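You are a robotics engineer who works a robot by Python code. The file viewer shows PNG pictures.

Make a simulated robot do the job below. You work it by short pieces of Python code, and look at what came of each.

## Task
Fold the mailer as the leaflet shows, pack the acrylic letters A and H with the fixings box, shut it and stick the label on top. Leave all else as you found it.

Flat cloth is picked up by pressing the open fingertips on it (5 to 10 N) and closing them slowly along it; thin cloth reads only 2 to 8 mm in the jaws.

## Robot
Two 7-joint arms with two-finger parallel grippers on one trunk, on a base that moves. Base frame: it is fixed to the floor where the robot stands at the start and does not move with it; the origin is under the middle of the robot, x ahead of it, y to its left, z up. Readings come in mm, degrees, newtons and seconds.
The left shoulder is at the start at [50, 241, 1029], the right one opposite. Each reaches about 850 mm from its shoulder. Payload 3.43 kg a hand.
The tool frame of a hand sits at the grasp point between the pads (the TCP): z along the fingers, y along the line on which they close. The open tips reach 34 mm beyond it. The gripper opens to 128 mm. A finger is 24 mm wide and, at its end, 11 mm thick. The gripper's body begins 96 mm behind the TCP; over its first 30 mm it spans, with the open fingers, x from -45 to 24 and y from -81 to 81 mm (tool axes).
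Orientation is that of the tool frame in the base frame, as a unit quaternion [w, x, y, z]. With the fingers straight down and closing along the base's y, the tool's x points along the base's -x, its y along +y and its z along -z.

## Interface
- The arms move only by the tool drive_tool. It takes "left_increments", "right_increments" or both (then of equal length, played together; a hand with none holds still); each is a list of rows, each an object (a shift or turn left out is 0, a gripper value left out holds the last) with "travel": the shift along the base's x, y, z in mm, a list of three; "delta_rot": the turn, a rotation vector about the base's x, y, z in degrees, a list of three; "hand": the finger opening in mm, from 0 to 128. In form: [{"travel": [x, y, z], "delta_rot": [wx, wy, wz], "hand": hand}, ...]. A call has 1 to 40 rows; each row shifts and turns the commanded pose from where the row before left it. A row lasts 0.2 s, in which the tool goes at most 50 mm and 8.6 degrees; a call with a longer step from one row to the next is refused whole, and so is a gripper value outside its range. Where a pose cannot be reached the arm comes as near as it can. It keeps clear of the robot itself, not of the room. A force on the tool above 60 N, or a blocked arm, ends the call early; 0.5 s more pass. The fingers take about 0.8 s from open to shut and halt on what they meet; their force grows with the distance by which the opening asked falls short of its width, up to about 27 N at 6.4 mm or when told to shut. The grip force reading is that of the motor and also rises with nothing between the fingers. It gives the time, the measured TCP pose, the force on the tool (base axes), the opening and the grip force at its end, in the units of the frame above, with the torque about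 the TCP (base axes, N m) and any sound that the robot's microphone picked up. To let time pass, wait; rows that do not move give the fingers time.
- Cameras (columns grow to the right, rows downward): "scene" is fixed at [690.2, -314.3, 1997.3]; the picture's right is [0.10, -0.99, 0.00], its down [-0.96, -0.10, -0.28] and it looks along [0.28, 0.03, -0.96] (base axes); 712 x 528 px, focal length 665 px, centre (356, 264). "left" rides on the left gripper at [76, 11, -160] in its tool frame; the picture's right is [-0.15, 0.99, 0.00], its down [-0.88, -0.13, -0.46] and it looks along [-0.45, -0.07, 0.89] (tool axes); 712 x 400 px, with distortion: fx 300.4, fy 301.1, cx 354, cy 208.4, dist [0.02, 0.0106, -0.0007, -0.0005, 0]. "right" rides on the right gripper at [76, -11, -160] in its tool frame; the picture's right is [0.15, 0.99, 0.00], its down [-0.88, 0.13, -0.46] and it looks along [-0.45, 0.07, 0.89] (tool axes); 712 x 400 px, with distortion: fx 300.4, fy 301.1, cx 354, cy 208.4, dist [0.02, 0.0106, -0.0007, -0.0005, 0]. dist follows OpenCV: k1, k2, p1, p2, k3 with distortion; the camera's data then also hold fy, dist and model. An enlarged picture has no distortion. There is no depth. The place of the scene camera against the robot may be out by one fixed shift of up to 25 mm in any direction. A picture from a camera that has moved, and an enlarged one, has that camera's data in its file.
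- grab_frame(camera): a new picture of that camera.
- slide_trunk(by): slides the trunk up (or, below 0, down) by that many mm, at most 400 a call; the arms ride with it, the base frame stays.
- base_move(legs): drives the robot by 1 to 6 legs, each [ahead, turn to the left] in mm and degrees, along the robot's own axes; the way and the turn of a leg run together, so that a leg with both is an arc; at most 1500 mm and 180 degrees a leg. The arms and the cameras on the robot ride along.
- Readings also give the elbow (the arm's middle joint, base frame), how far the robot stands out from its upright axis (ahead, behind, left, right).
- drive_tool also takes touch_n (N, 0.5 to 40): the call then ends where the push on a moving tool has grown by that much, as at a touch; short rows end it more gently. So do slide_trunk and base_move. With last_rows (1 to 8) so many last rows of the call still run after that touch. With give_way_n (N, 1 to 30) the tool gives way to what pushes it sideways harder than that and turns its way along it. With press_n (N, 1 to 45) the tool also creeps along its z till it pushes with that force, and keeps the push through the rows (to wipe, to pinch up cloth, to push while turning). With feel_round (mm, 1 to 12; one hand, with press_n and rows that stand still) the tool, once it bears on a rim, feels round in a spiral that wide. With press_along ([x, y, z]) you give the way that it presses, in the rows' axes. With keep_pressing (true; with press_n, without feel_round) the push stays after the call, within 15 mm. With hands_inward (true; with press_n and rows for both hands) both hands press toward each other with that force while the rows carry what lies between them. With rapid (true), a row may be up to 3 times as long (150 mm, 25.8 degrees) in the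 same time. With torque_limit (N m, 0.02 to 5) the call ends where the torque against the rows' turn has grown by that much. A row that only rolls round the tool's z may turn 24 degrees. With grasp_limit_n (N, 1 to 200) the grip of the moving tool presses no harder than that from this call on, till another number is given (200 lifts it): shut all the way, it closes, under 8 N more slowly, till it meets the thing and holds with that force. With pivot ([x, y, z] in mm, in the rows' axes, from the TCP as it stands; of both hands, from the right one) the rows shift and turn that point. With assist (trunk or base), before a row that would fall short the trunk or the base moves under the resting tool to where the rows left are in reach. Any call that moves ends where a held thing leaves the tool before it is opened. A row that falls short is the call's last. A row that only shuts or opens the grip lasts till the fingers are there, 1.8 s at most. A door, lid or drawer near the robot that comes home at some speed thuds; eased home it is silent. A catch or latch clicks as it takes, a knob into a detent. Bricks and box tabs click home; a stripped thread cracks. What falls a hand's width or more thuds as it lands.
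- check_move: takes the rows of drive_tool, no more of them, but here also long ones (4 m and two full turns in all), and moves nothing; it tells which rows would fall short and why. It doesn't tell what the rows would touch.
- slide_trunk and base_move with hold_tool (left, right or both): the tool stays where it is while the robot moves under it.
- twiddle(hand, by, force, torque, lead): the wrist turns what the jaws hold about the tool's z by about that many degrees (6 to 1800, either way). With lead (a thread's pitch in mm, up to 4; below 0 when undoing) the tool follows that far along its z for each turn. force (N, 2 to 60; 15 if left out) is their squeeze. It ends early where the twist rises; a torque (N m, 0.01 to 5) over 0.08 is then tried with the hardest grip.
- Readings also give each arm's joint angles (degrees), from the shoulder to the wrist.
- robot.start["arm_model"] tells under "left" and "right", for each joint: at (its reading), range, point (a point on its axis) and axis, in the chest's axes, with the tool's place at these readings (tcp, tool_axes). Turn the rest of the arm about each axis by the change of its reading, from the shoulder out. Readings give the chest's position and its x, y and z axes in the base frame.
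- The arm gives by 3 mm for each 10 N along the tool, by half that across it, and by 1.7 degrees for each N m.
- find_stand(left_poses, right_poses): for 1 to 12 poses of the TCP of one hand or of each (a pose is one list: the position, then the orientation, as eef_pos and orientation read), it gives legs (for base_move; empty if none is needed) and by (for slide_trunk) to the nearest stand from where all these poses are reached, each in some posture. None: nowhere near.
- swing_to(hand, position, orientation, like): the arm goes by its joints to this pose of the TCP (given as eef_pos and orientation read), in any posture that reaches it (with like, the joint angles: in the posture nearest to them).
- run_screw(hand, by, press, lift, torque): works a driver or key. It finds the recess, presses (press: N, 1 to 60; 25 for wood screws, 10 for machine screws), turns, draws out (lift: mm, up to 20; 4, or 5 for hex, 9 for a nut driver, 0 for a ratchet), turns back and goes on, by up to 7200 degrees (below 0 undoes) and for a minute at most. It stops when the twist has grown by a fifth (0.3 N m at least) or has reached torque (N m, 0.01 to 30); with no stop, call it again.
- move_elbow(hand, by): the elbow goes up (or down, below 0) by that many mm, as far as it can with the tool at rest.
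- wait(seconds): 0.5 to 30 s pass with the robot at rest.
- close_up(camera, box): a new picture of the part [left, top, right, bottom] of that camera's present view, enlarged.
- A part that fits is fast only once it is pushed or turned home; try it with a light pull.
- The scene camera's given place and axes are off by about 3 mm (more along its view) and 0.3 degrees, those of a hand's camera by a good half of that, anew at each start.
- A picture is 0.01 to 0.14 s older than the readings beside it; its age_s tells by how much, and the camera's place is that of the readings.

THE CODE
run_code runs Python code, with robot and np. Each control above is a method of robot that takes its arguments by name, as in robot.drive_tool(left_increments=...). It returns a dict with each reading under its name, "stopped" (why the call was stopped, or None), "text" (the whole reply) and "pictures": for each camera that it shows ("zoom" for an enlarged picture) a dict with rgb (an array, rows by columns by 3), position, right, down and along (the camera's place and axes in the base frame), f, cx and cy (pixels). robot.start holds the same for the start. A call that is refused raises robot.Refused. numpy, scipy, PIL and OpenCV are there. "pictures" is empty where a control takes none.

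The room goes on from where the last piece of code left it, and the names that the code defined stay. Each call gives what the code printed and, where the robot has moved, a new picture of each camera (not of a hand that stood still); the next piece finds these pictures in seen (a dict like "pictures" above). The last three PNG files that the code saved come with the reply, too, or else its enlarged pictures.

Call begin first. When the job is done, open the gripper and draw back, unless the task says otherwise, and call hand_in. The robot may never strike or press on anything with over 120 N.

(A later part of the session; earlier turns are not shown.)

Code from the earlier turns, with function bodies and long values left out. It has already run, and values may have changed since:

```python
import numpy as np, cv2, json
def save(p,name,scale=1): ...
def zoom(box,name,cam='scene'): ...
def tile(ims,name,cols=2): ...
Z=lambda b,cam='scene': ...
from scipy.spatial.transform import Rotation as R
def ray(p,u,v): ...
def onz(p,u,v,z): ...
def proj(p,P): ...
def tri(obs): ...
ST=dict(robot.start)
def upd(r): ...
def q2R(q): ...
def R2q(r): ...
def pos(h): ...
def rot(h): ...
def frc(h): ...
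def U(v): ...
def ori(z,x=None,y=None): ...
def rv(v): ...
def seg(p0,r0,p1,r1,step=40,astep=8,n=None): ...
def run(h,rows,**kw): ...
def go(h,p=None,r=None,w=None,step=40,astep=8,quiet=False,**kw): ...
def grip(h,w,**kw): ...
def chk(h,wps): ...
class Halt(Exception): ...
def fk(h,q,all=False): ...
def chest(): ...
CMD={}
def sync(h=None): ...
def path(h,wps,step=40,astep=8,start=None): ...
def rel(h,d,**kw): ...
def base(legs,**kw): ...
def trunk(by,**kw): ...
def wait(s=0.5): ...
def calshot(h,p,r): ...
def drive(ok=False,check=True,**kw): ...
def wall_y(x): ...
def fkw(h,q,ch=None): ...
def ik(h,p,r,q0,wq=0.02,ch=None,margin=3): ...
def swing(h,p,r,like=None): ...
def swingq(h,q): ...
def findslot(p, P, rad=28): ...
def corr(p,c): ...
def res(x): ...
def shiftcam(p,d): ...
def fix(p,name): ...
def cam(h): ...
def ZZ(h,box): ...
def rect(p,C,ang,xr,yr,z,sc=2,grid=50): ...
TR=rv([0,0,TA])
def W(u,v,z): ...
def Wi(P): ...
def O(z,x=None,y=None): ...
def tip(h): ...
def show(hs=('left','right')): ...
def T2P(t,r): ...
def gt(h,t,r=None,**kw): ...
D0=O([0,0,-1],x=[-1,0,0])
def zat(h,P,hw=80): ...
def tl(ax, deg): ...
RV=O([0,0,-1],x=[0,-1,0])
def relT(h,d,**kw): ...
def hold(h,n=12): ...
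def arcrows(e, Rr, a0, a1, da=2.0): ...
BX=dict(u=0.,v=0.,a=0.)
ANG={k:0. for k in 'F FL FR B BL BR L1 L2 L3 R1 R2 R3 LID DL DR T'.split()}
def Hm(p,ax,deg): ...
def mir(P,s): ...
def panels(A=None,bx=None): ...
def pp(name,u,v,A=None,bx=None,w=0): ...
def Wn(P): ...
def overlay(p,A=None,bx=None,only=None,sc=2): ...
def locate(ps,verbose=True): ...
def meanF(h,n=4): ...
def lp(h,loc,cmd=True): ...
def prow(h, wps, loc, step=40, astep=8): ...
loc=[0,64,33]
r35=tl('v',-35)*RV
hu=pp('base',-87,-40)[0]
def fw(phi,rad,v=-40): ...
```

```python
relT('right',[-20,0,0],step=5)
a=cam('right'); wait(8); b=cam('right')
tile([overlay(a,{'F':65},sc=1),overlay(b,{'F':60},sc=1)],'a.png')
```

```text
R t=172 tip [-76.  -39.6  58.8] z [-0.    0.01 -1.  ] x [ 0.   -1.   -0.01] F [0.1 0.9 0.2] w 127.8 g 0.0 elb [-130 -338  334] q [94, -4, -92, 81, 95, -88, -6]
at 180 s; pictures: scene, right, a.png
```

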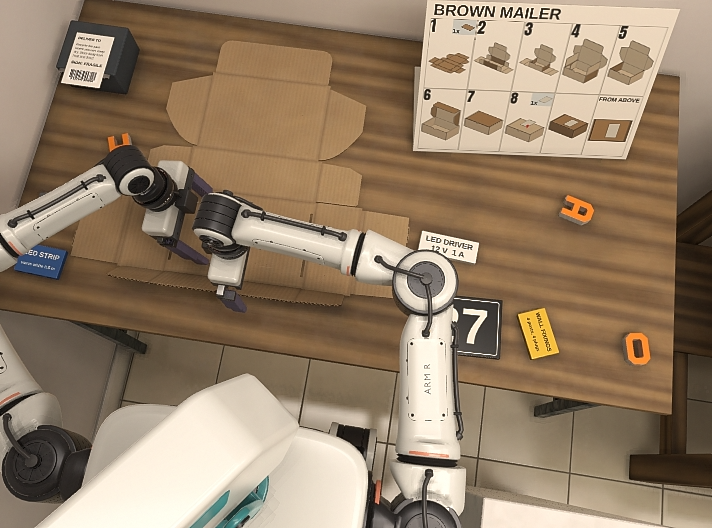

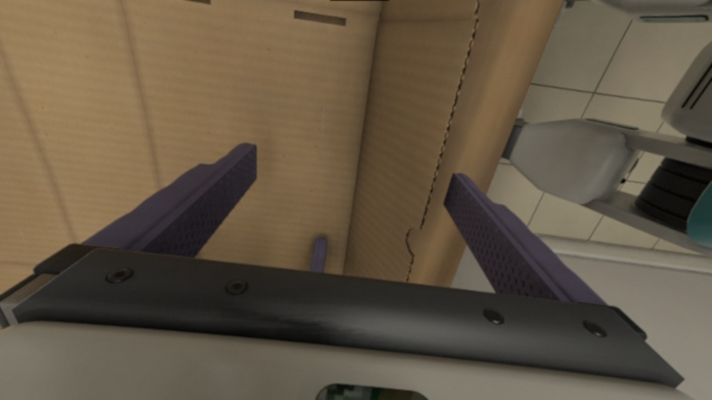

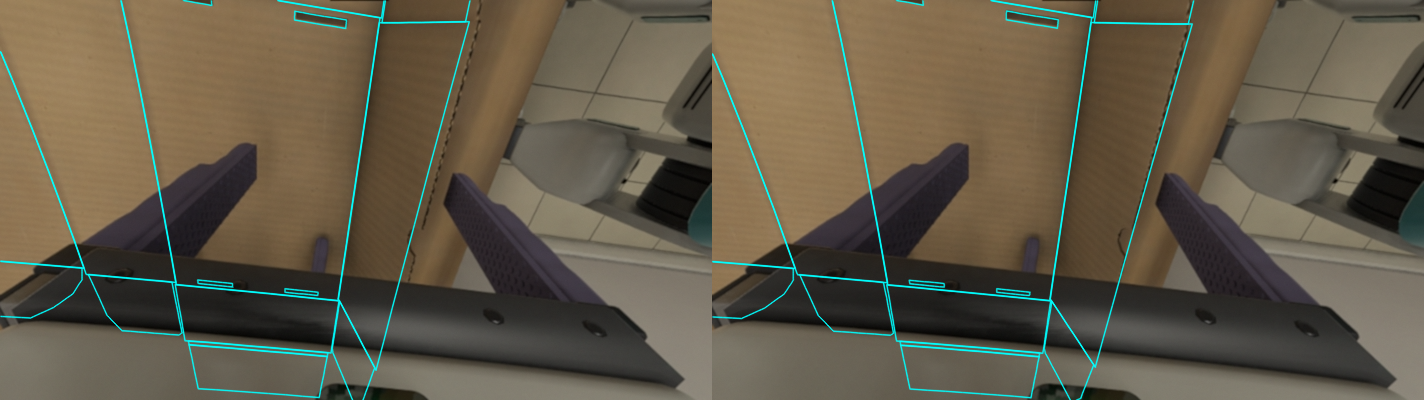

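```python
ANG['F']=61
sync('left'); relT('left',[0,0,100],step=20)
gt('left',[-10,150,130],D0)
def BR(): return rv(TR.apply([0,0,1])*BX['a'])   # box yaw as a rotation
def Bp(u,v,z): return rv([0,0,BX['a']]).apply([u,v,z])+[BX['u'],BX['v'],0]
def wallpt(phi,rad,v,hu=-87,s=-1,off=1.0):
    c,sn=np.cos(np.radians(phi)),np.sin(np.radians(phi))
    return Bp(hu+s*(rad*c+off*sn),v,rad*sn-off*c)
relT('right',[0,0,50])
gt('right',wallpt(61,115,-35),BR()*tl('v',-29)*RV,w=30)
locate([cam('left'),cam('right')])
tile([overlay(cam('left'),sc=1),overlay(cam('right'),sc=1)],'a.png')
```

```text
L t=181 tip [ 0.9 59.  97.4] z [ 0.   -0.26 -0.97] x [ 0.    0.97 -0.26] F [ 0.  -0.1  0.2] w 109.6 g 0.1 elb [-221  333  326] q [95, 50, -88, 96, 104, -85, -44]
L t=184 tip [-11.  150.8 124.8] z [ 0.   -0.01 -1.  ] x [-1.    0.01 -0.  ] F [ 0.1  0.1 -0.7] w 109.6 g 0.1 elb [-240  344  354] q [105, 54, -94, 98, 100, -97, 43]
R t=185 tip [-77.2 -37.8 109.8] z [-0.    0.01 -1.  ] x [ 0.   -1.   -0.01] F [0.3 0.3 0.3] w 127.8 g 0.1 elb [-131 -336  355] q [99, -4, -87, 79, 98, -94, -7]
R t=187 tip [-141.3  -36.4  102. ] z [ 0.48  0.01 -0.88] x [ 0.01 -1.   -0.01] F [-0.9  0.2  0.2] w 30.2 g 0.1 elb [-148 -307  399] q [108, -10, -94, 111, 79, -91, 31]
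[(0, [5.2, -0.6]), (1, [4.9, 0.7]), (2, [-0.0, -1.1]), (3, [-0.2, 0.6]), (0, [7.3, -1.8]), (1, [6.4, 0.3]), (3, [1.3, 1.4])]
box [3.15, -0.24, 1.25]
at 187 s; pictures: scene, right, left, a.png
```

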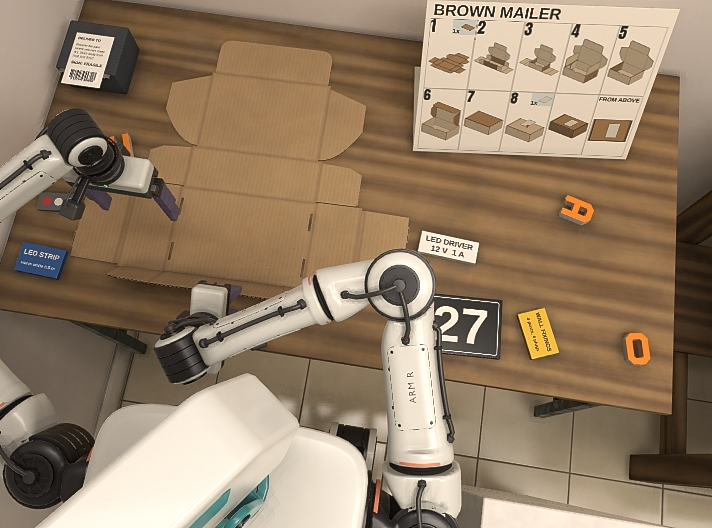

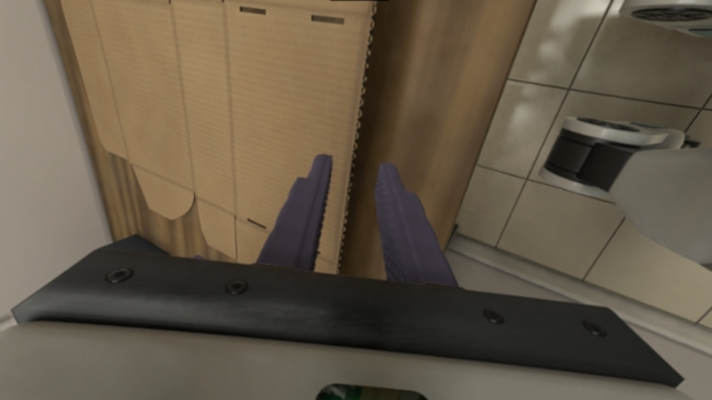

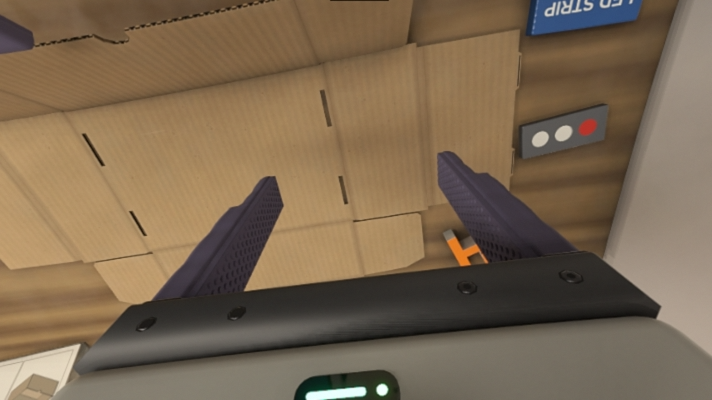

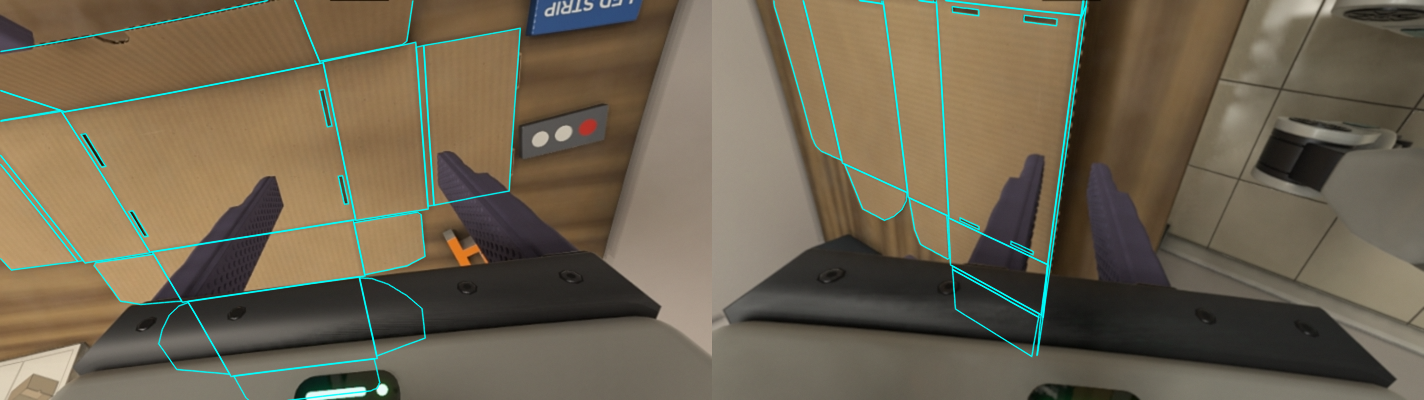

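```python
gt('right',wallpt(61,52,-35),BR()*tl('v',-29)*RV,step=20)
grip('right',0)
def wallrot(h,a0,a1,rad,v,r90,da=4,**kw):
    n=int(np.ceil(abs(a1-a0)/da))
    wps=[(wallpt(a,rad,v),BR()*tl('v',a-90)*r90) for a in np.linspace(a0,a1,n+1)[1:]]
    run(h,prow(h,wps,[0,0,34]),**kw); show(h); print('torque',TR.inv().apply(ST[h+'_torque']).round(2).tolist())
wallrot('right',61,90,52,-35,RV)
wallrot('right',90,120,52,-35,RV)
tile([overlay(cam('left'),{'F':120},sc=1),overlay(cam('right'),{'F':120},sc=1)],'a.png')
```

```text
R t=188 tip [-110.1  -36.5   45.9] z [ 0.48  0.02 -0.88] x [ 0.03 -1.   -0.  ] F [0.7 1.  0.7] w 30.2 g 0.0 elb [-139 -307  372] q [103, -10, -103, 108, 72, -85, 29]
R t=189 tip [-109.3  -36.9   46.6] z [ 0.49  0.02 -0.87] x [ 0.02 -1.   -0.01] F [ 0.9 -0.2  1.2] w 2.6 g 26.7 elb [-138 -309  374] q [103, -10, -103, 108, 72, -85, 29]
R t=191 tip [-85.4 -36.6  53.3] z [ 0.  0. -1.] x [ 0.02 -1.   -0.  ] F [0.1 0.3 4.6] w 2.6 g 27.5 elb [-126 -333  336] q [96, -4, -94, 82, 97, -86, -6]
torque [0.06, -0.13, -0.08]
CHECK: right hand would fall short: row 7, 8 (row 7: the arm would meet the robot's body; short by 3.0 mm and 2.0 degrees; no clear posture reaches the last pose from here; it does with the base 100.0 mm ahead and 0.0 to the left; it does with the tool turned by [0.0, -15.0, 0.0] degrees about the base axes; with assist the robot looks for a place from which the rows are in reach)
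Traceback (most recent call last):
  File "code41", line 8, in <module>
    wallrot('right',90,120,52,-35,RV)
    ~~~~~~~^^^^^^^^^^^^^^^^^^^^^^^^^^
  File "code41", line 6, in wallrot
    run(h,prow(h,wps,[0,0,34]),**kw); show(h); print('torque',TR.inv().apply(ST[h+'_torque']).round(2).tolist())
    ~~~^^^^^^^^^^^^^^^^^^^^^^^^^^^^^
  File "code6", line 46, in run
    r=drive(**{h+'_increments':rows[i:i+40]},**kw)
  File "code18", line 5, in drive
    if 'every row is in reach' not in c: print('CHECK:',c); raise Halt('check')
                                                            ^^^^^^^^^^^^^^^^^^^
Halt: check
at 191 s; pictures: scene, right
```

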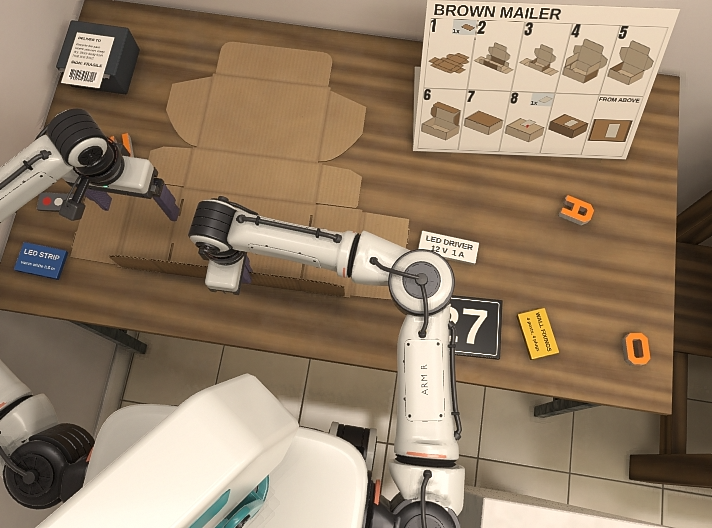

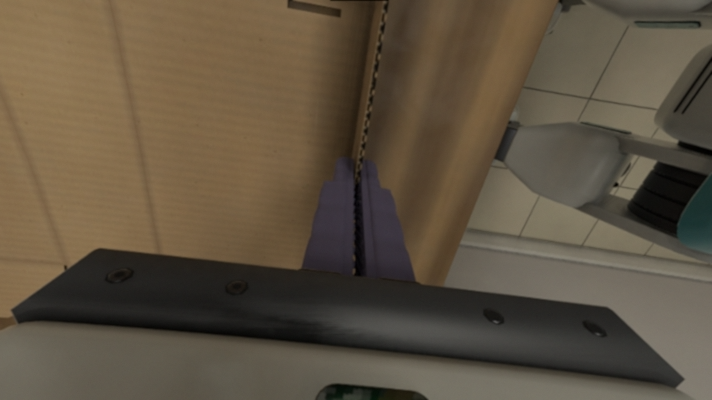

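```python
def movebox(h,u,v,a,step=8,dz=0):
    p,r=CMD[h]; loc_=rv([0,0,-BX['a']]).apply(Wi(p)-[BX['u'],BX['v'],0]); r2=rv([0,0,a-BX['a']])*r
    BX.update(u=u,v=v,a=a); go(h,W(*(Bp(*loc_)+[0,0,dz])),r2,step=step,astep=2)
relT('right',[0,0,1.0])
movebox('right',0,-7,0); movebox('right',-50,-7,0)
locate([cam('left'),cam('right')])
wallrot('right',90,120,53,-35,RV)
tile([overlay(cam('left'),{'F':120},sc=1),overlay(cam('right'),{'F':120},sc=1)],'a.png')
```

```text
R t=192 tip [-85.5 -37.   53.3] z [ 0.  0. -1.] x [ 0.03 -1.   -0.  ] F [-0.6  0.5  1.8] w 2.6 g 27.3 elb [-130 -334  337] q [96, -4, -94, 82, 97, -86, -6]
R t=192 tip [-88.7 -44.2  54.7] z [ 0.  0. -1.] x [ 0.01 -1.   -0.  ] F [-0.9  0.6  1.3] w 2.6 g 27.2 elb [-126 -342  339] q [96, -3, -94, 84, 97, -86, -4]
R t=194 tip [-139.   -43.3   53.4] z [ 0.01  0.   -1.  ] x [ 0. -1. -0.] F [ 0.7 -0.5  2.7] w 2.6 g 27.5 elb [-127 -340  342] q [97, -3, -93, 94, 96, -86, 6]
[(0, [-52.7, -6.9]), (1, [-51.3, -7.5]), (2, [-51.7, -7.8]), (3, [-51.3, -7.8])]
box [-51.77, -7.49, -0.13]
R t=196 tip [-113.7  -41.8   46.4] z [-0.5   0.   -0.87] x [ 0. -1. -0.] F [-0.4  0.2  2.3] w 2.6 g 26.8 elb [-132 -304  292] q [87, -11, -90, 52, 114, -102, -25]
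torque [-0.08, -0.25, 0.02]
at 196 s; pictures: scene, right, a.png
```

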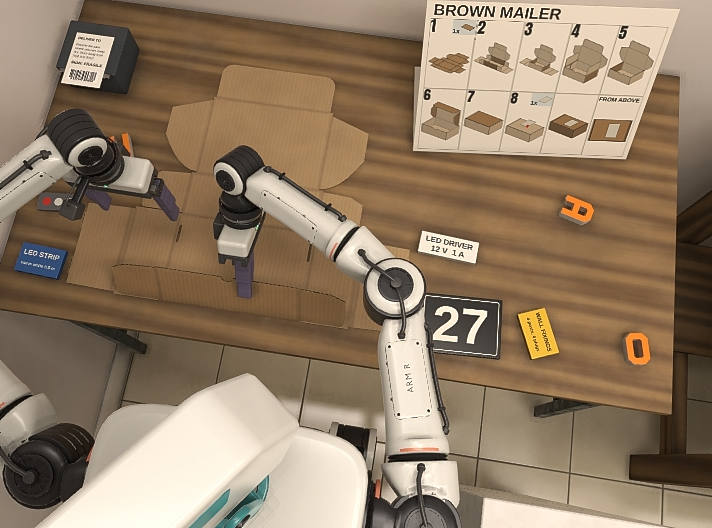

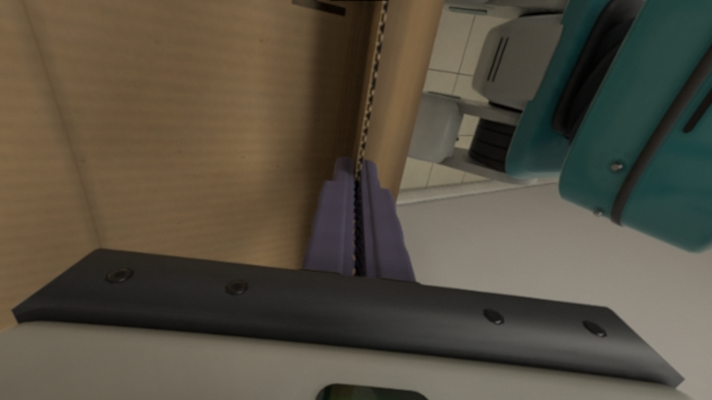

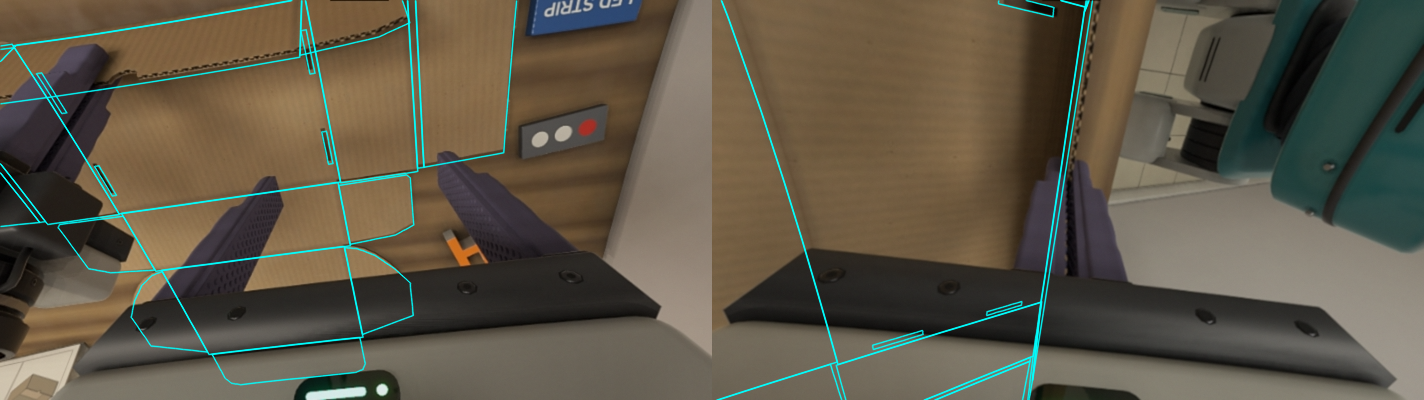

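```python
wallrot('right',120,90,53,-35,RV)
grip('right',40)
locate([cam('left'),cam('right')])
tile([overlay(cam('left'),{'F':90},sc=1),overlay(cam('right'),{'F':90},sc=1),ZZ('right',[260,0,460,112])['rgb'],ZZ('right',[260,110,460,222])['rgb']],'a.png')
```

```text
R t=198 tip [-140.1  -42.2   53.2] z [-0.    0.01 -1.  ] x [-0.   -1.   -0.01] F [-0.   0.1  0.1] w 2.6 g 27.3 elb [-128 -344  345] q [98, -3, -94, 94, 98, -85, 6]
torque [0.12, -0.08, 0.06]
R t=199 tip [-140.   -42.5   53.2] z [-0.    0.01 -1.  ] x [-0.   -1.   -0.01] F [-1.1 -1.2 -0.1] w 39.5 g 0.0 elb [-128 -344  345] q [98, -3, -94, 94, 98, -85, 6]
[(1, [-55.6, -8.9]), (2, [-54.3, -8.8]), (3, [-54.1, -9.2])]
box [-54.9, -8.86, -0.31]
at 199 s; pictures: scene, right, a.png
```

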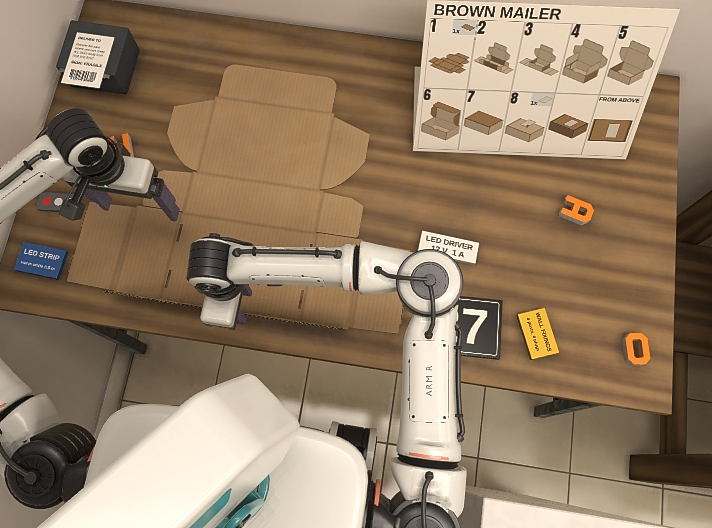

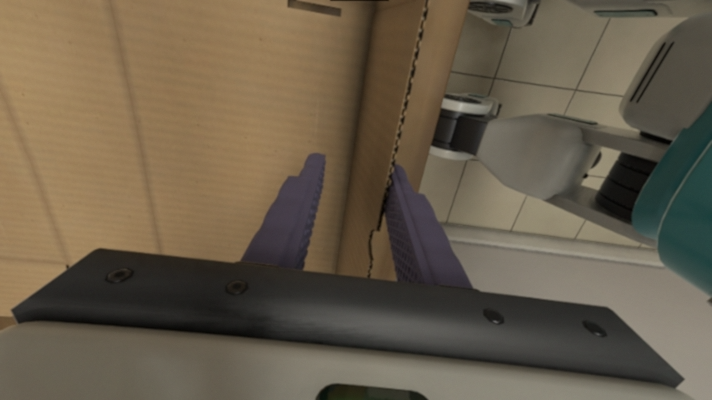

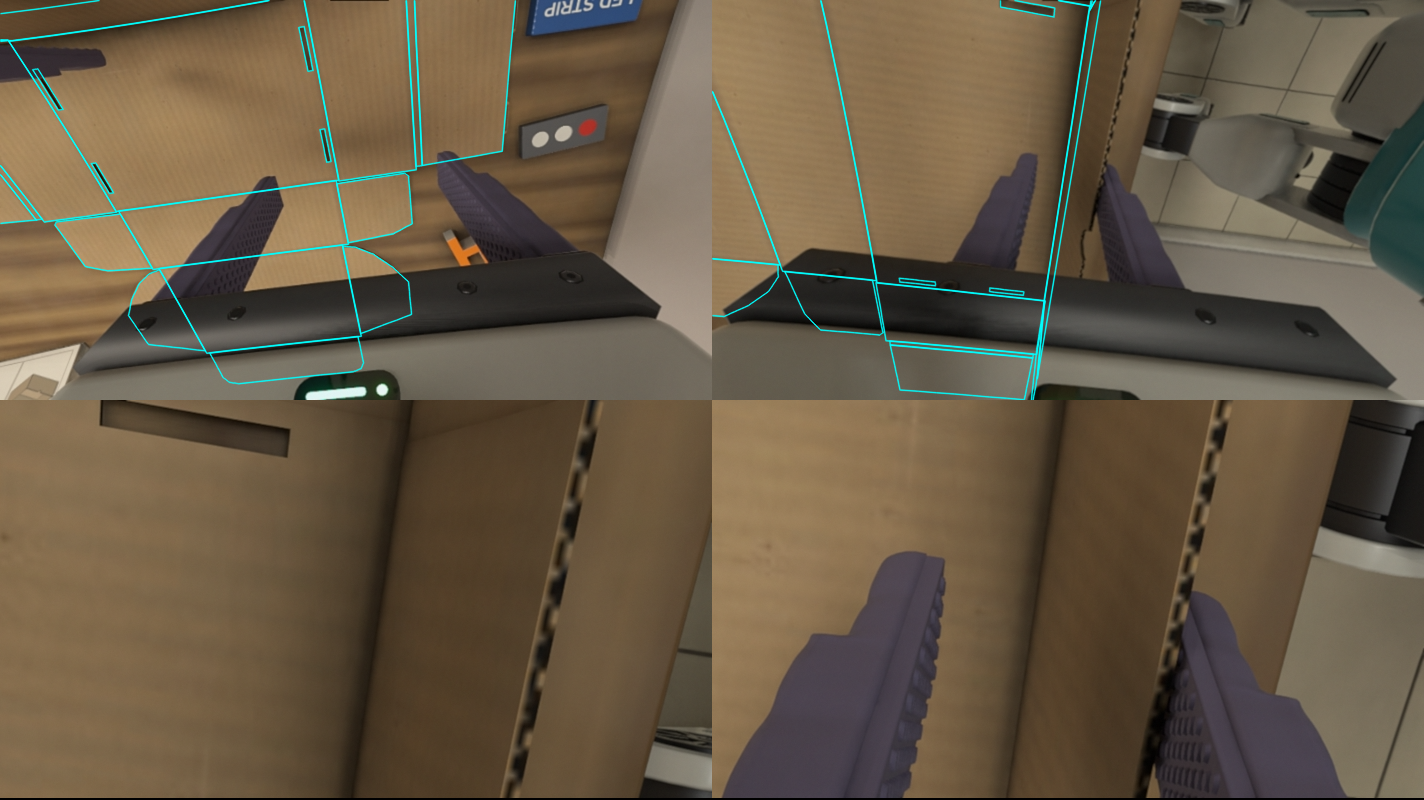

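```python
grip('right',90)
Rp=cam('right')
def onplane(p,u,v,P0,n):
    o,d=ray(p,u,v); P0=Wn(P0)[0]; n=TR.apply(n); return Wi(o+d*((P0-o)@n)/(d@n))
tile([overlay(Rp,{'F':75},only=['F','base','FR'],sc=2)],'a.png',1)
```

```text
R t=200 tip [-140.   -42.5   53.2] z [-0.    0.01 -1.  ] x [-0.   -1.   -0.01] F [-0.3 -0.9  0.7] w 89.9 g 0.1 elb [-130 -343  348] q [98, -3, -94, 94, 98, -85, 6]
at 200 s; pictures: scene, right, a.png
```

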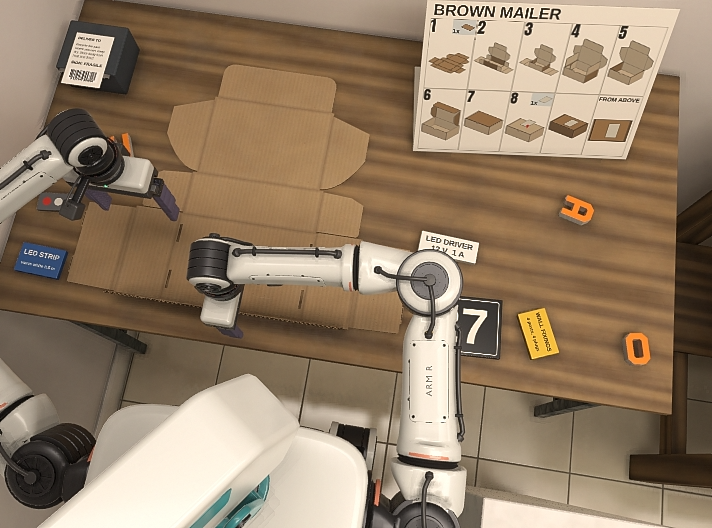

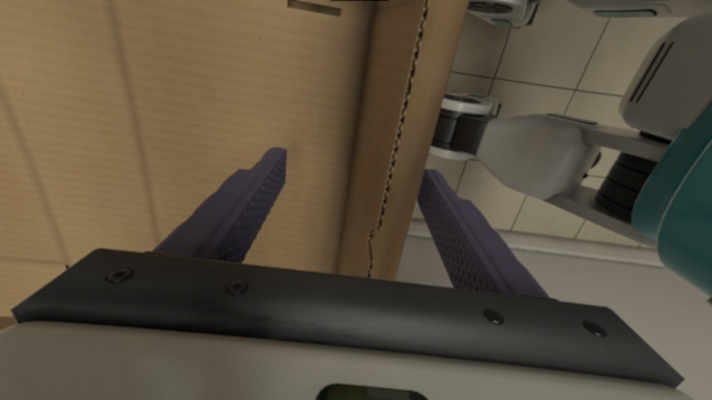

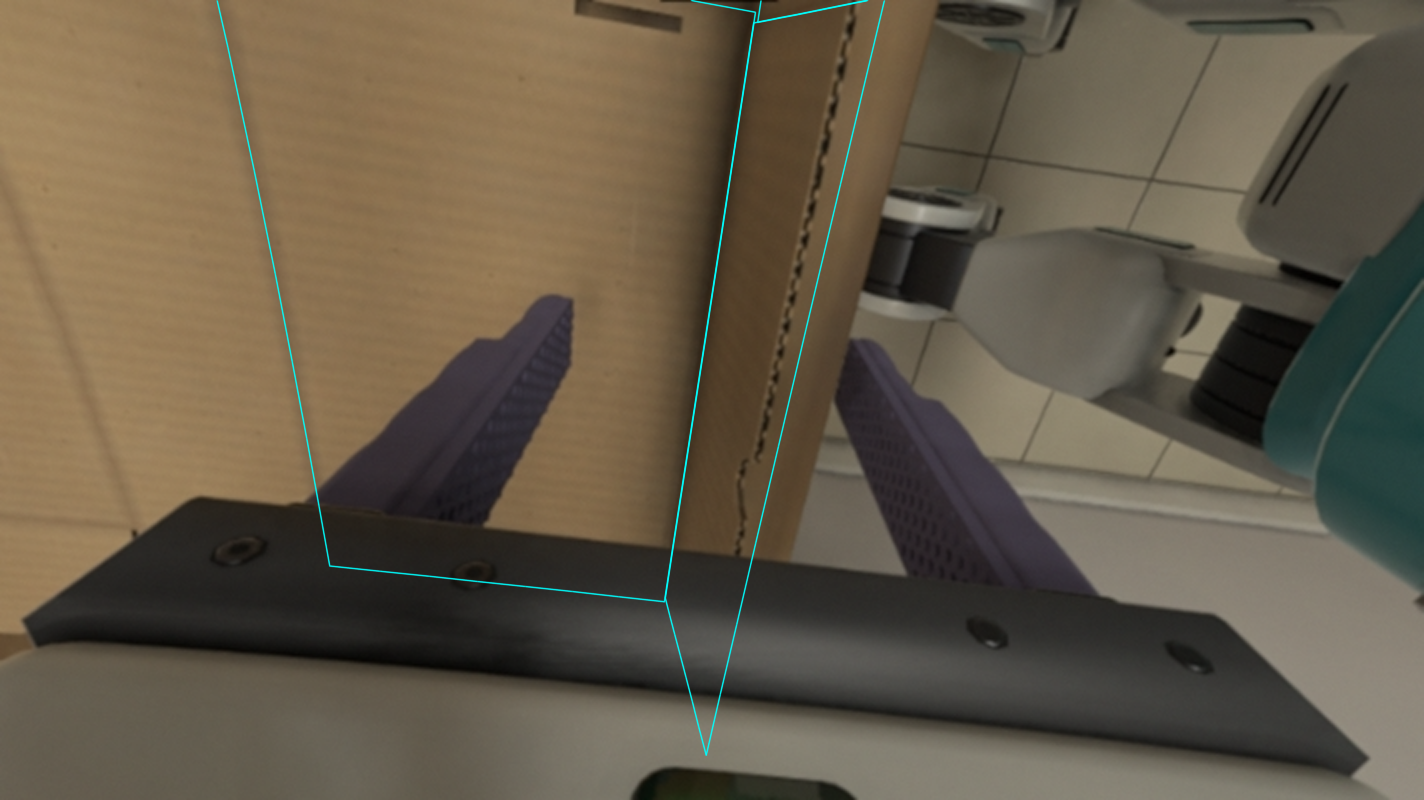

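```python
from scipy.optimize import minimize_scalar
def edgeang(p,px,name,e0,e1,key=None,rng=(-20,170),w=0,A=None):
    key=key or name; o,d=ray(p,*px)
    def f(a):
        AA={**(A or {}),key:a}; P0=Wn(pp(name,*e0,AA,w=w))[0]; P1=Wn(pp(name,*e1,AA,w=w))[0]; n=np.cross(d,P1-P0); return abs((P0-o)@n)/np.linalg.norm(n)
    g=np.arange(rng[0],rng[1],0.25); v=np.array([f(a) for a in g]); return [float(g[i]) for i in range(1,len(g)-1) if v[i]<=v[i-1] and v[i]<v[i+1] and v[i]<2]
print(edgeang(Rp,(403,111),'F',(-175.5,-131),(-175.5,131),w=-1.5,rng=(60,110)))
def wallpt(phi,rad,v,hu=-87,s=-1,off=1.5):
    c,sn=np.cos(np.radians(phi)),np.sin(np.radians(phi))
    return Bp(hu+s*(rad*c+off*sn),v,rad*sn-off*c)
gt('right',wallpt(82,50,-55),BR()*tl('v',-8)*RV,step=20)
grip('right',0)
wallrot('right',82,129,50,-55,RV)
wallrot('right',129,90,50,-55,RV)
grip('right',70)
locate([cam('left'),cam('right')])
Rp=cam('right')
tile([overlay(Rp,{'F':90},only=['F','base','FR'],sc=2)],'a.png',1)
```

```text
[80.25]
R t=201 tip [-150.3  -63.5   50.6] z [ 0.14  0.01 -0.99] x [-0.   -1.   -0.01] F [ 0.2  0.7 -0.3] w 89.9 g 0.0 elb [-129 -359  359] q [101, 0, -96, 106, 91, -83, 16]
R t=202 tip [-150.7  -63.5   51. ] z [ 0.14  0.   -0.99] x [-0. -1. -0.] F [-0.4  1.1  1.1] w 2.7 g 27.1 elb [-128 -355  361] q [101, -1, -96, 106, 91, -83, 16]
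R t=205 tip [-111.5  -62.9   40.5] z [-0.63  0.01 -0.78] x [-0. -1. -0.] F [1.6 0.7 2.5] w 2.5 g 26.4 elb [-138 -292  274] q [84, -12, -90, 41, 118, -108, -32]
torque [-0.18, -0.2, 0.03]
R t=207 tip [-144.4  -63.3   51.1] z [-0.    0.01 -1.  ] x [-0.01 -1.   -0.01] F [-0.5  1.5  2.4] w 2.5 g 26.8 elb [-127 -362  352] q [98, 1, -95, 99, 98, -83, 7]
torque [0.43, -0.08, 0.06]
R t=208 tip [-144.4  -63.7   50.7] z [-0.    0.01 -1.  ] x [-0.   -1.   -0.01] F [-0.3 -0.1 -0.2] w 70.0 g 0.1 elb [-127 -362  352] q [98, 1, -95, 99, 98, -84, 7]
[(1, [-59.4, -9.4]), (2, [-58.3, -9.1]), (3, [-57.6, -9.7]), (1, [-59.3, -9.4])]
box [-58.66, -9.3, -0.31]
at 208 s; pictures: scene, right, a.png
```

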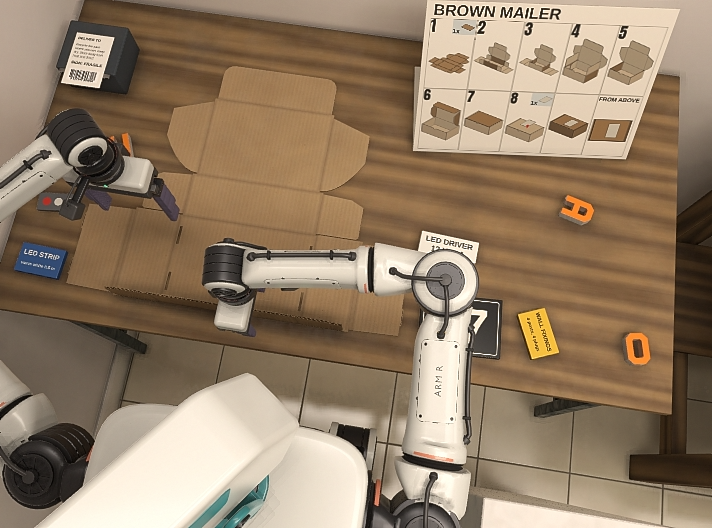

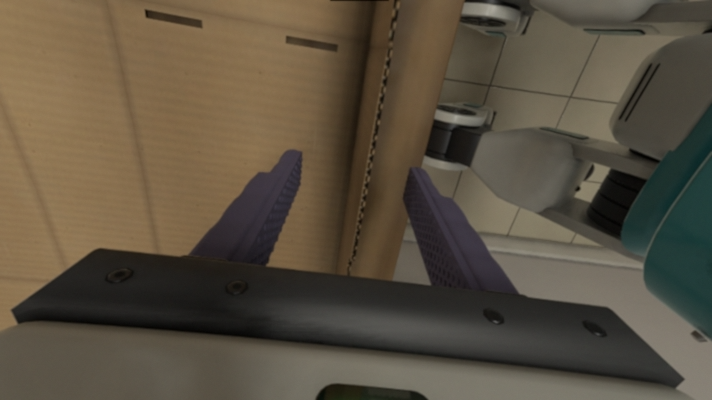

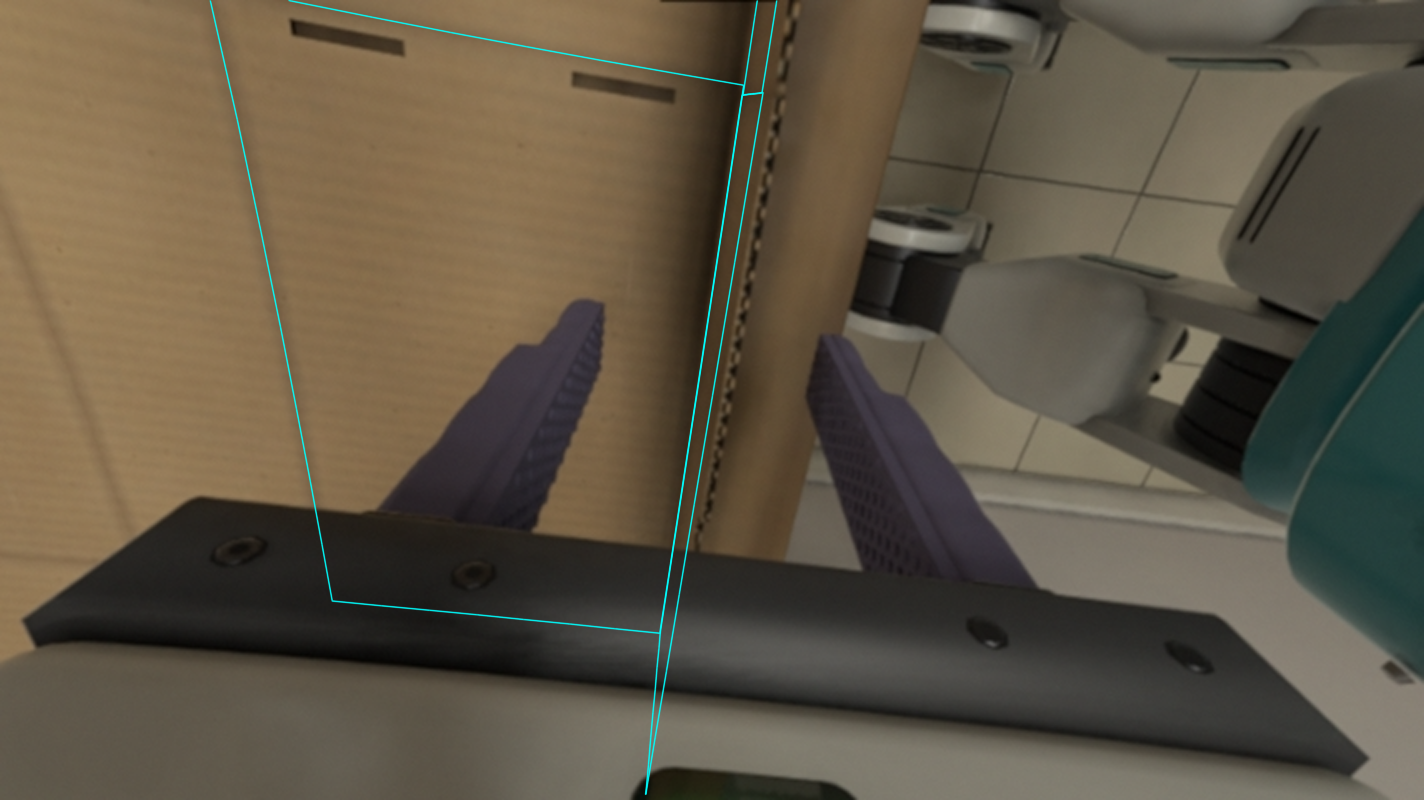

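```python
print(edgeang(Rp,(374,135),'F',(-175.5,-131),(-175.5,131),w=-1.5,rng=(60,110)))
ANG['F']=88
relT('right',[0,0,80],step=20)
def bw(phi,rad,v,n=-3.0):
    c,s=np.cos(np.radians(phi)),np.sin(np.radians(phi)); return Bp(87+rad*c-n*s,v,rad*s+n*c)
def bo(phi,de,ga):
    c,s=np.cos(np.radians(phi)),np.sin(np.radians(phi)); er=np.array([c,0,s]); n=np.array([-s,0,c]); de,ga=np.radians([de,ga]); ev=np.array([0,1.,0])
    z=(ev*np.cos(ga)-er*np.sin(ga))*np.cos(de)-n*np.sin(de); x=er*np.cos(ga)+ev*np.sin(ga)
    return BR()*O(z,x=x)
loc=[0,64,33]
plan=[(Bp(0,-150,130),BR()*O([0,0,-1],x=[0,-1,0])),(Bp(140,-220,60),bo(0,88.8,0)),(Bp(140,-213,-2),bo(0,88.8,0)),(Bp(140,-208,12),bo(0,45,0)),(Bp(145,-185,12),bo(0,20,0)),(Bp(150,-108,12),bo(0,20,0)),(bw(25,64,-108),bo(25,15,10)),(bw(50,64,-108),bo(50,3,20)),(bw(90,64,-108),bo(90,0,27))]
rows=prow('right',plan,loc,step=200,astep=40); print(len(rows))
print(robot.check_move(right_increments=rows)['text'])
def simq(h,poses,q=None):
    q=np.array(ST[h+'_joint angles']) if q is None else q; p0,r0=CMD[h]
    for p1,r1 in poses:
        n=len(seg(p0,r0,p1,r1,30,8)); w=(r1*r0.inv()).as_rotvec()
        for k in range(1,n+1): q,e=ik(h,p0+(p1-p0)*k/n,R.from_rotvec(w*k/n)*r0,q,wq=0.05)
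        P=fkw(h,q)[2]; print(np.round(q).astype(int),'err %.1f'%e,'elb',np.round(Wi(P[3])),'wr',np.round(Wi(P[5]))); p0,r0=p1,r1
    return q
q=simq('right',[(W(*a)-r.apply(loc),r) for a,r in plan]+[(W(*bw(130,64,-108))-bo(130,0,27).apply([0,0,33]),bo(130,0,27))])
```

```text
[88.5]
R t=210 tip [-143.4  -63.   129.7] z [-0.    0.01 -1.  ] x [-0.   -1.   -0.01] F [0.4 0.2 0.3] w 70.0 g 0.2 elb [-134 -367  392] q [106, 1, -88, 96, 106, -91, 5]
12
right hand would fall short: row 10, 11, 12 (row 10: joint 7 at its end (1 is at the shoulder); short by 17.0 mm and 15.0 degrees; another posture of the arm reaches the last pose; with assist the robot looks for a place from which the rows are in reach)
[103  12 -91  78 102 -94 -24] err 0.0 elb [-135. -425.  371.] wr [   5. -160.  399.]
[  94    6  -92   57   95  -90 -129] err 0.0 elb [-124. -392.  323.] wr [  80. -172.  330.]
[  88    5  -94   56   92  -84 -129] err 0.0 elb [-124. -384.  292.] wr [  80. -165.  268.]
[  74   32  -73   72  112  -67 -149] err 0.0 elb [-171. -528.  233.] wr [  79. -363.  248.]
[  56   31  -52   64  124  -70 -169] err 0.1 elb [-200. -524.  160.] wr [  84. -426.  164.]
[  58   22  -55   62  120  -64 -165] err 0.0 elb [-180. -482.  158.] wr [  89. -349.  164.]
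[  42   17  -28   82   90  -75 -169] err 34.9 elb [-222. -459.   91.] wr [  39. -347.  190.]
[  46   30  -41  100   90  -65 -169] err 93.5 elb [-226. -520.  121.] wr [ -20. -333.  235.]
[ 108   35 -138  102   22   30 -121] err 0.0 elb [-181. -545.  370.] wr [ -35. -357.  186.]
[  82   49 -110  111    7    6 -158] err 0.0 elb [-220. -600.  265.] wr [ -91. -357.  145.]
at 209 s; pictures: scene, right
```

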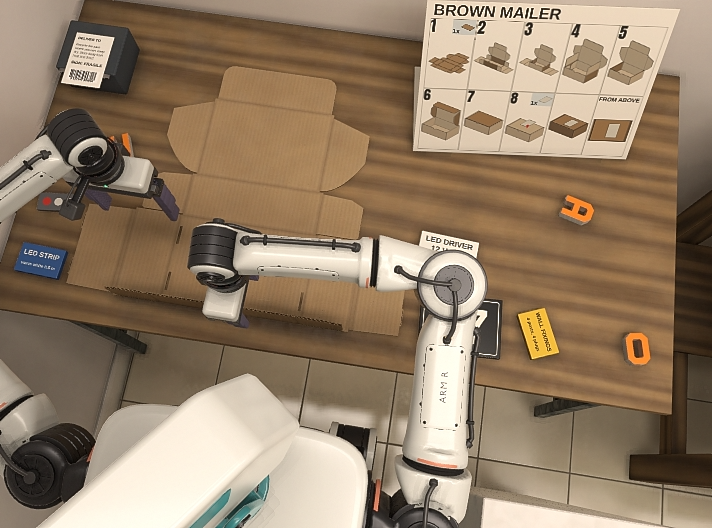

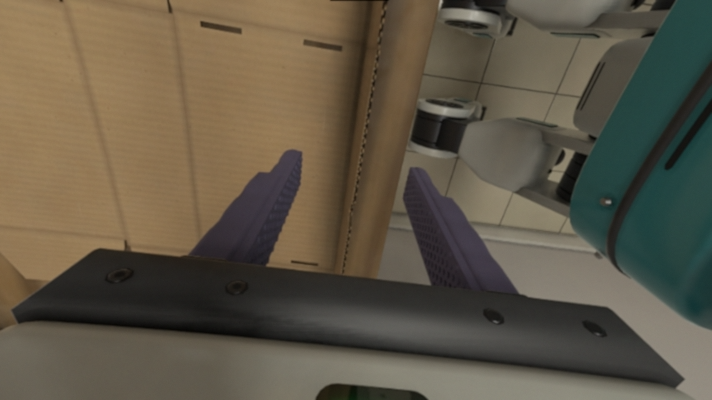

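```python
gt('right',Bp(0,-150,130),D0,w=128)
gt('right',Bp(128,-157,40),BR()*tl('u',1.5)*D0)
gt('left',Bp(40,65,125),D0,w=100)
gt('left',Bp(40,65,12),D0)
hold('left',20)
locate([cam('left'),cam('right')])
tile([overlay(cam('left'),sc=1),overlay(cam('right'),sc=1)],'a.png')
```

```text
R t=212 tip [ -59.4 -161.   130.2] z [-0.  0. -1.] x [-1.   -0.01  0.  ] F [-0.8 -0.2  0.2] w 127.8 g 0.0 elb [-149 -445  414] q [111, 17, -98, 95, 110, -86, 76]
R t=214 tip [  68.1 -168.7   37.8] z [-0.    0.03 -1.  ] x [-1.  0.  0.] F [-0.1 -0.  -0.2] w 127.8 g 0.0 elb [-125 -403  342] q [97, 8, -103, 63, 103, -82, 53]
L t=215 tip [-20.4  56.  117.7] z [ 0.  0. -1.] x [-1.    0.01 -0.  ] F [0.8 0.7 0. ] w 99.8 g 0.1 elb [-197  298  361] q [103, 43, -94, 100, 100, -93, 57]
L t=216 tip [-20.3  57.1   3. ] z [ 0. -0. -1.] x [-1.    0.01 -0.  ] F [-0.4 -1.1  0.7] w 99.8 g 0.1 elb [-193  302  315] q [93, 43, -100, 102, 91, -82, 58]
  >> stopped in row 3 (left hand): the force on the tool changed by as much as was asked; the commanded pose now lies on the row's line, as far along as the tool got
L t=218 tip [-20.4  55.9   2. ] z [ 0.  0. -1.] x [-1.    0.01 -0.  ] F [-4.6  2.4 21.2] w 100.0 g 0.5 elb [-191  298  313] q [93, 43, -100, 101, 90, -82, 58]
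[(1, [-60.2, -9.6]), (1, [-57.7, -9.5])]
at 218 s; pictures: scene, right, left, a.png
```

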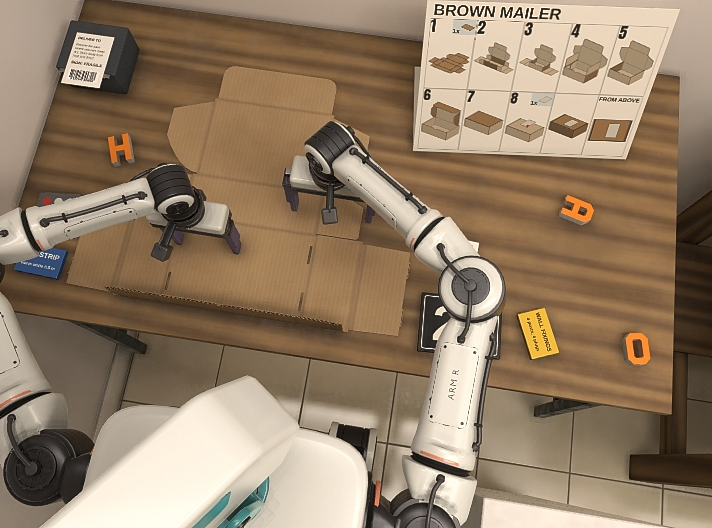

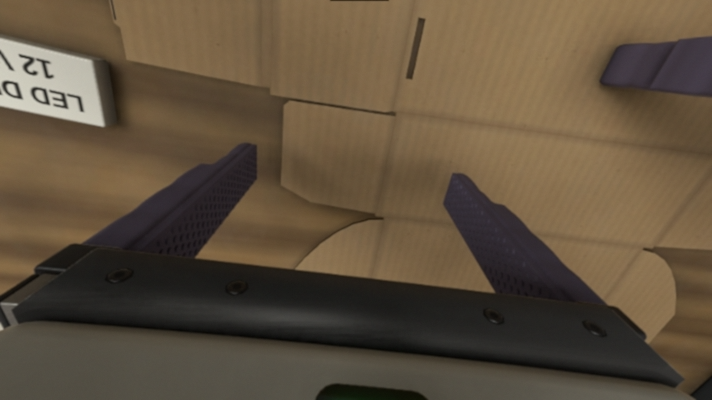

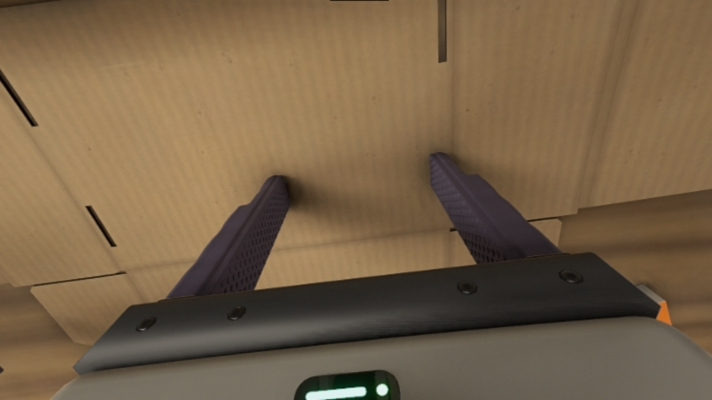

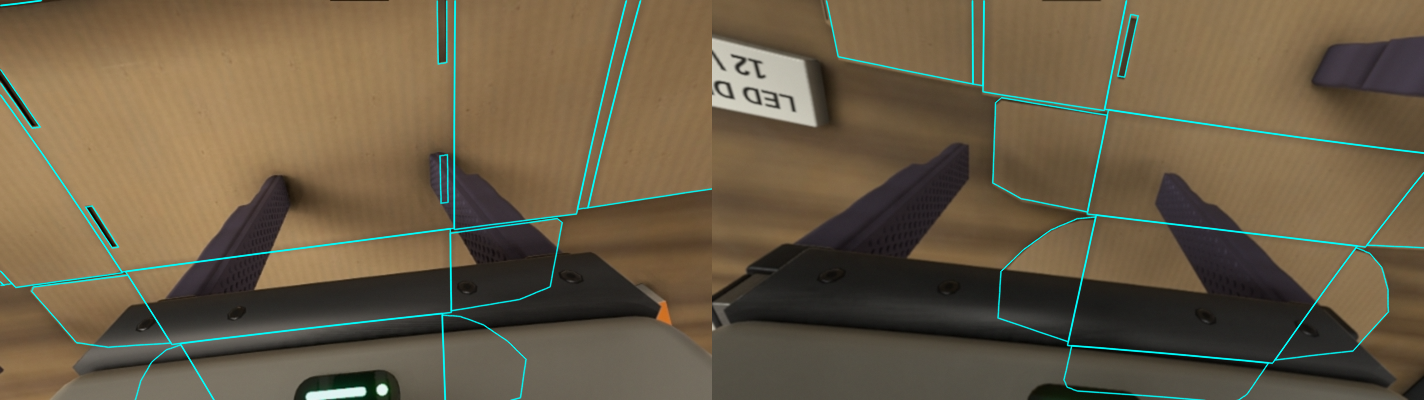

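```python
def go(h,p=None,r=None,w=None,step=40,astep=8,quiet=False,**kw):
    res=run(h,path(h,[(p,r,w)],step,astep),**kw)
    if not res['stopped'] and np.linalg.norm(frc(h))<1.8 and np.linalg.norm(CMD[h][0]-pos(h))>3.5:
        print('  resync',h,CMD[h][0]-pos(h)); sync(h)
    if not quiet: show(h)
    return res
def unhold(h,up=40):
    sync(h); relT(h,[0,0,up],step=15,quiet=True); sync(h); show(h)
def edge_touch(h,c0,d,r,loc,fmax=3.5,n=14):
    d=np.array(d,float)
    run(h,prow(h,[(np.array(c0)+[0,0,8],r)],loc,step=15))
    relT(h,[0,0,-20],step=2,touch_n=2,quiet=True); relT(h,[0,0,-0.7],quiet=True)
    print('table',lp(h,loc,False),meanF(h,3))
    for i in range(n):
        relT(h,d,quiet=True); F=meanF(h,3)
        if F@d<-fmax: break
    print(i,'edge',lp(h,loc,False),F); return F
def edge_lift(h,d,loc,n=9,dth=5,dz=1.6,feed=0.25):
    d=np.array(d,float); c=lp(h,loc); r0=CMD[h][1]; ax=TR.apply(np.cross([0,0,-1.],d))
    wps=[(c+d*(feed*k+0.012*k*k)+[0,0,dz*k],rv(ax*dth*max(0,k-0.5))*r0) for k in range(1,n+1)]
    run(h,prow(h,wps,loc)); print('lift',lp(h,loc,False),meanF(h)); show(h)
loc=[0,-64,33]
edge_touch('right',Bp(130,-219,0),[0,1,0],BR()*tl('u',2.5)*D0,loc)
a=ZZ('right',[190,110,310,178])
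edge_lift('right',[0,1,0],loc)
tile([a['rgb'],ZZ('right',[190,110,310,178])['rgb']],'a.png')
```

```text
>> stopped in row 6 (right hand): the force on the tool changed by as much as was asked; the commanded pose now lies on the row's line, as far along as the tool got
table [  70.  -229.9   -0.2] [-1.1  2.5  1.8]
9 edge [  69.6 -223.2   -0.6] [-0.6 -4.5  3.7]
lift [  72.1 -222.1   12.6] [-0.9 -6.6  0.9]
R t=237 tip [  72.3 -175.2   56.4] z [ 0.01  0.69 -0.72] x [-1.    0.01 -0.01] F [-0.9 -6.6  0.9] w 128.0 g 0.8 elb [-172 -538  257] q [78, 34, -82, 75, 117, -62, 30]
at 237 s; pictures: scene, right, a.png
```

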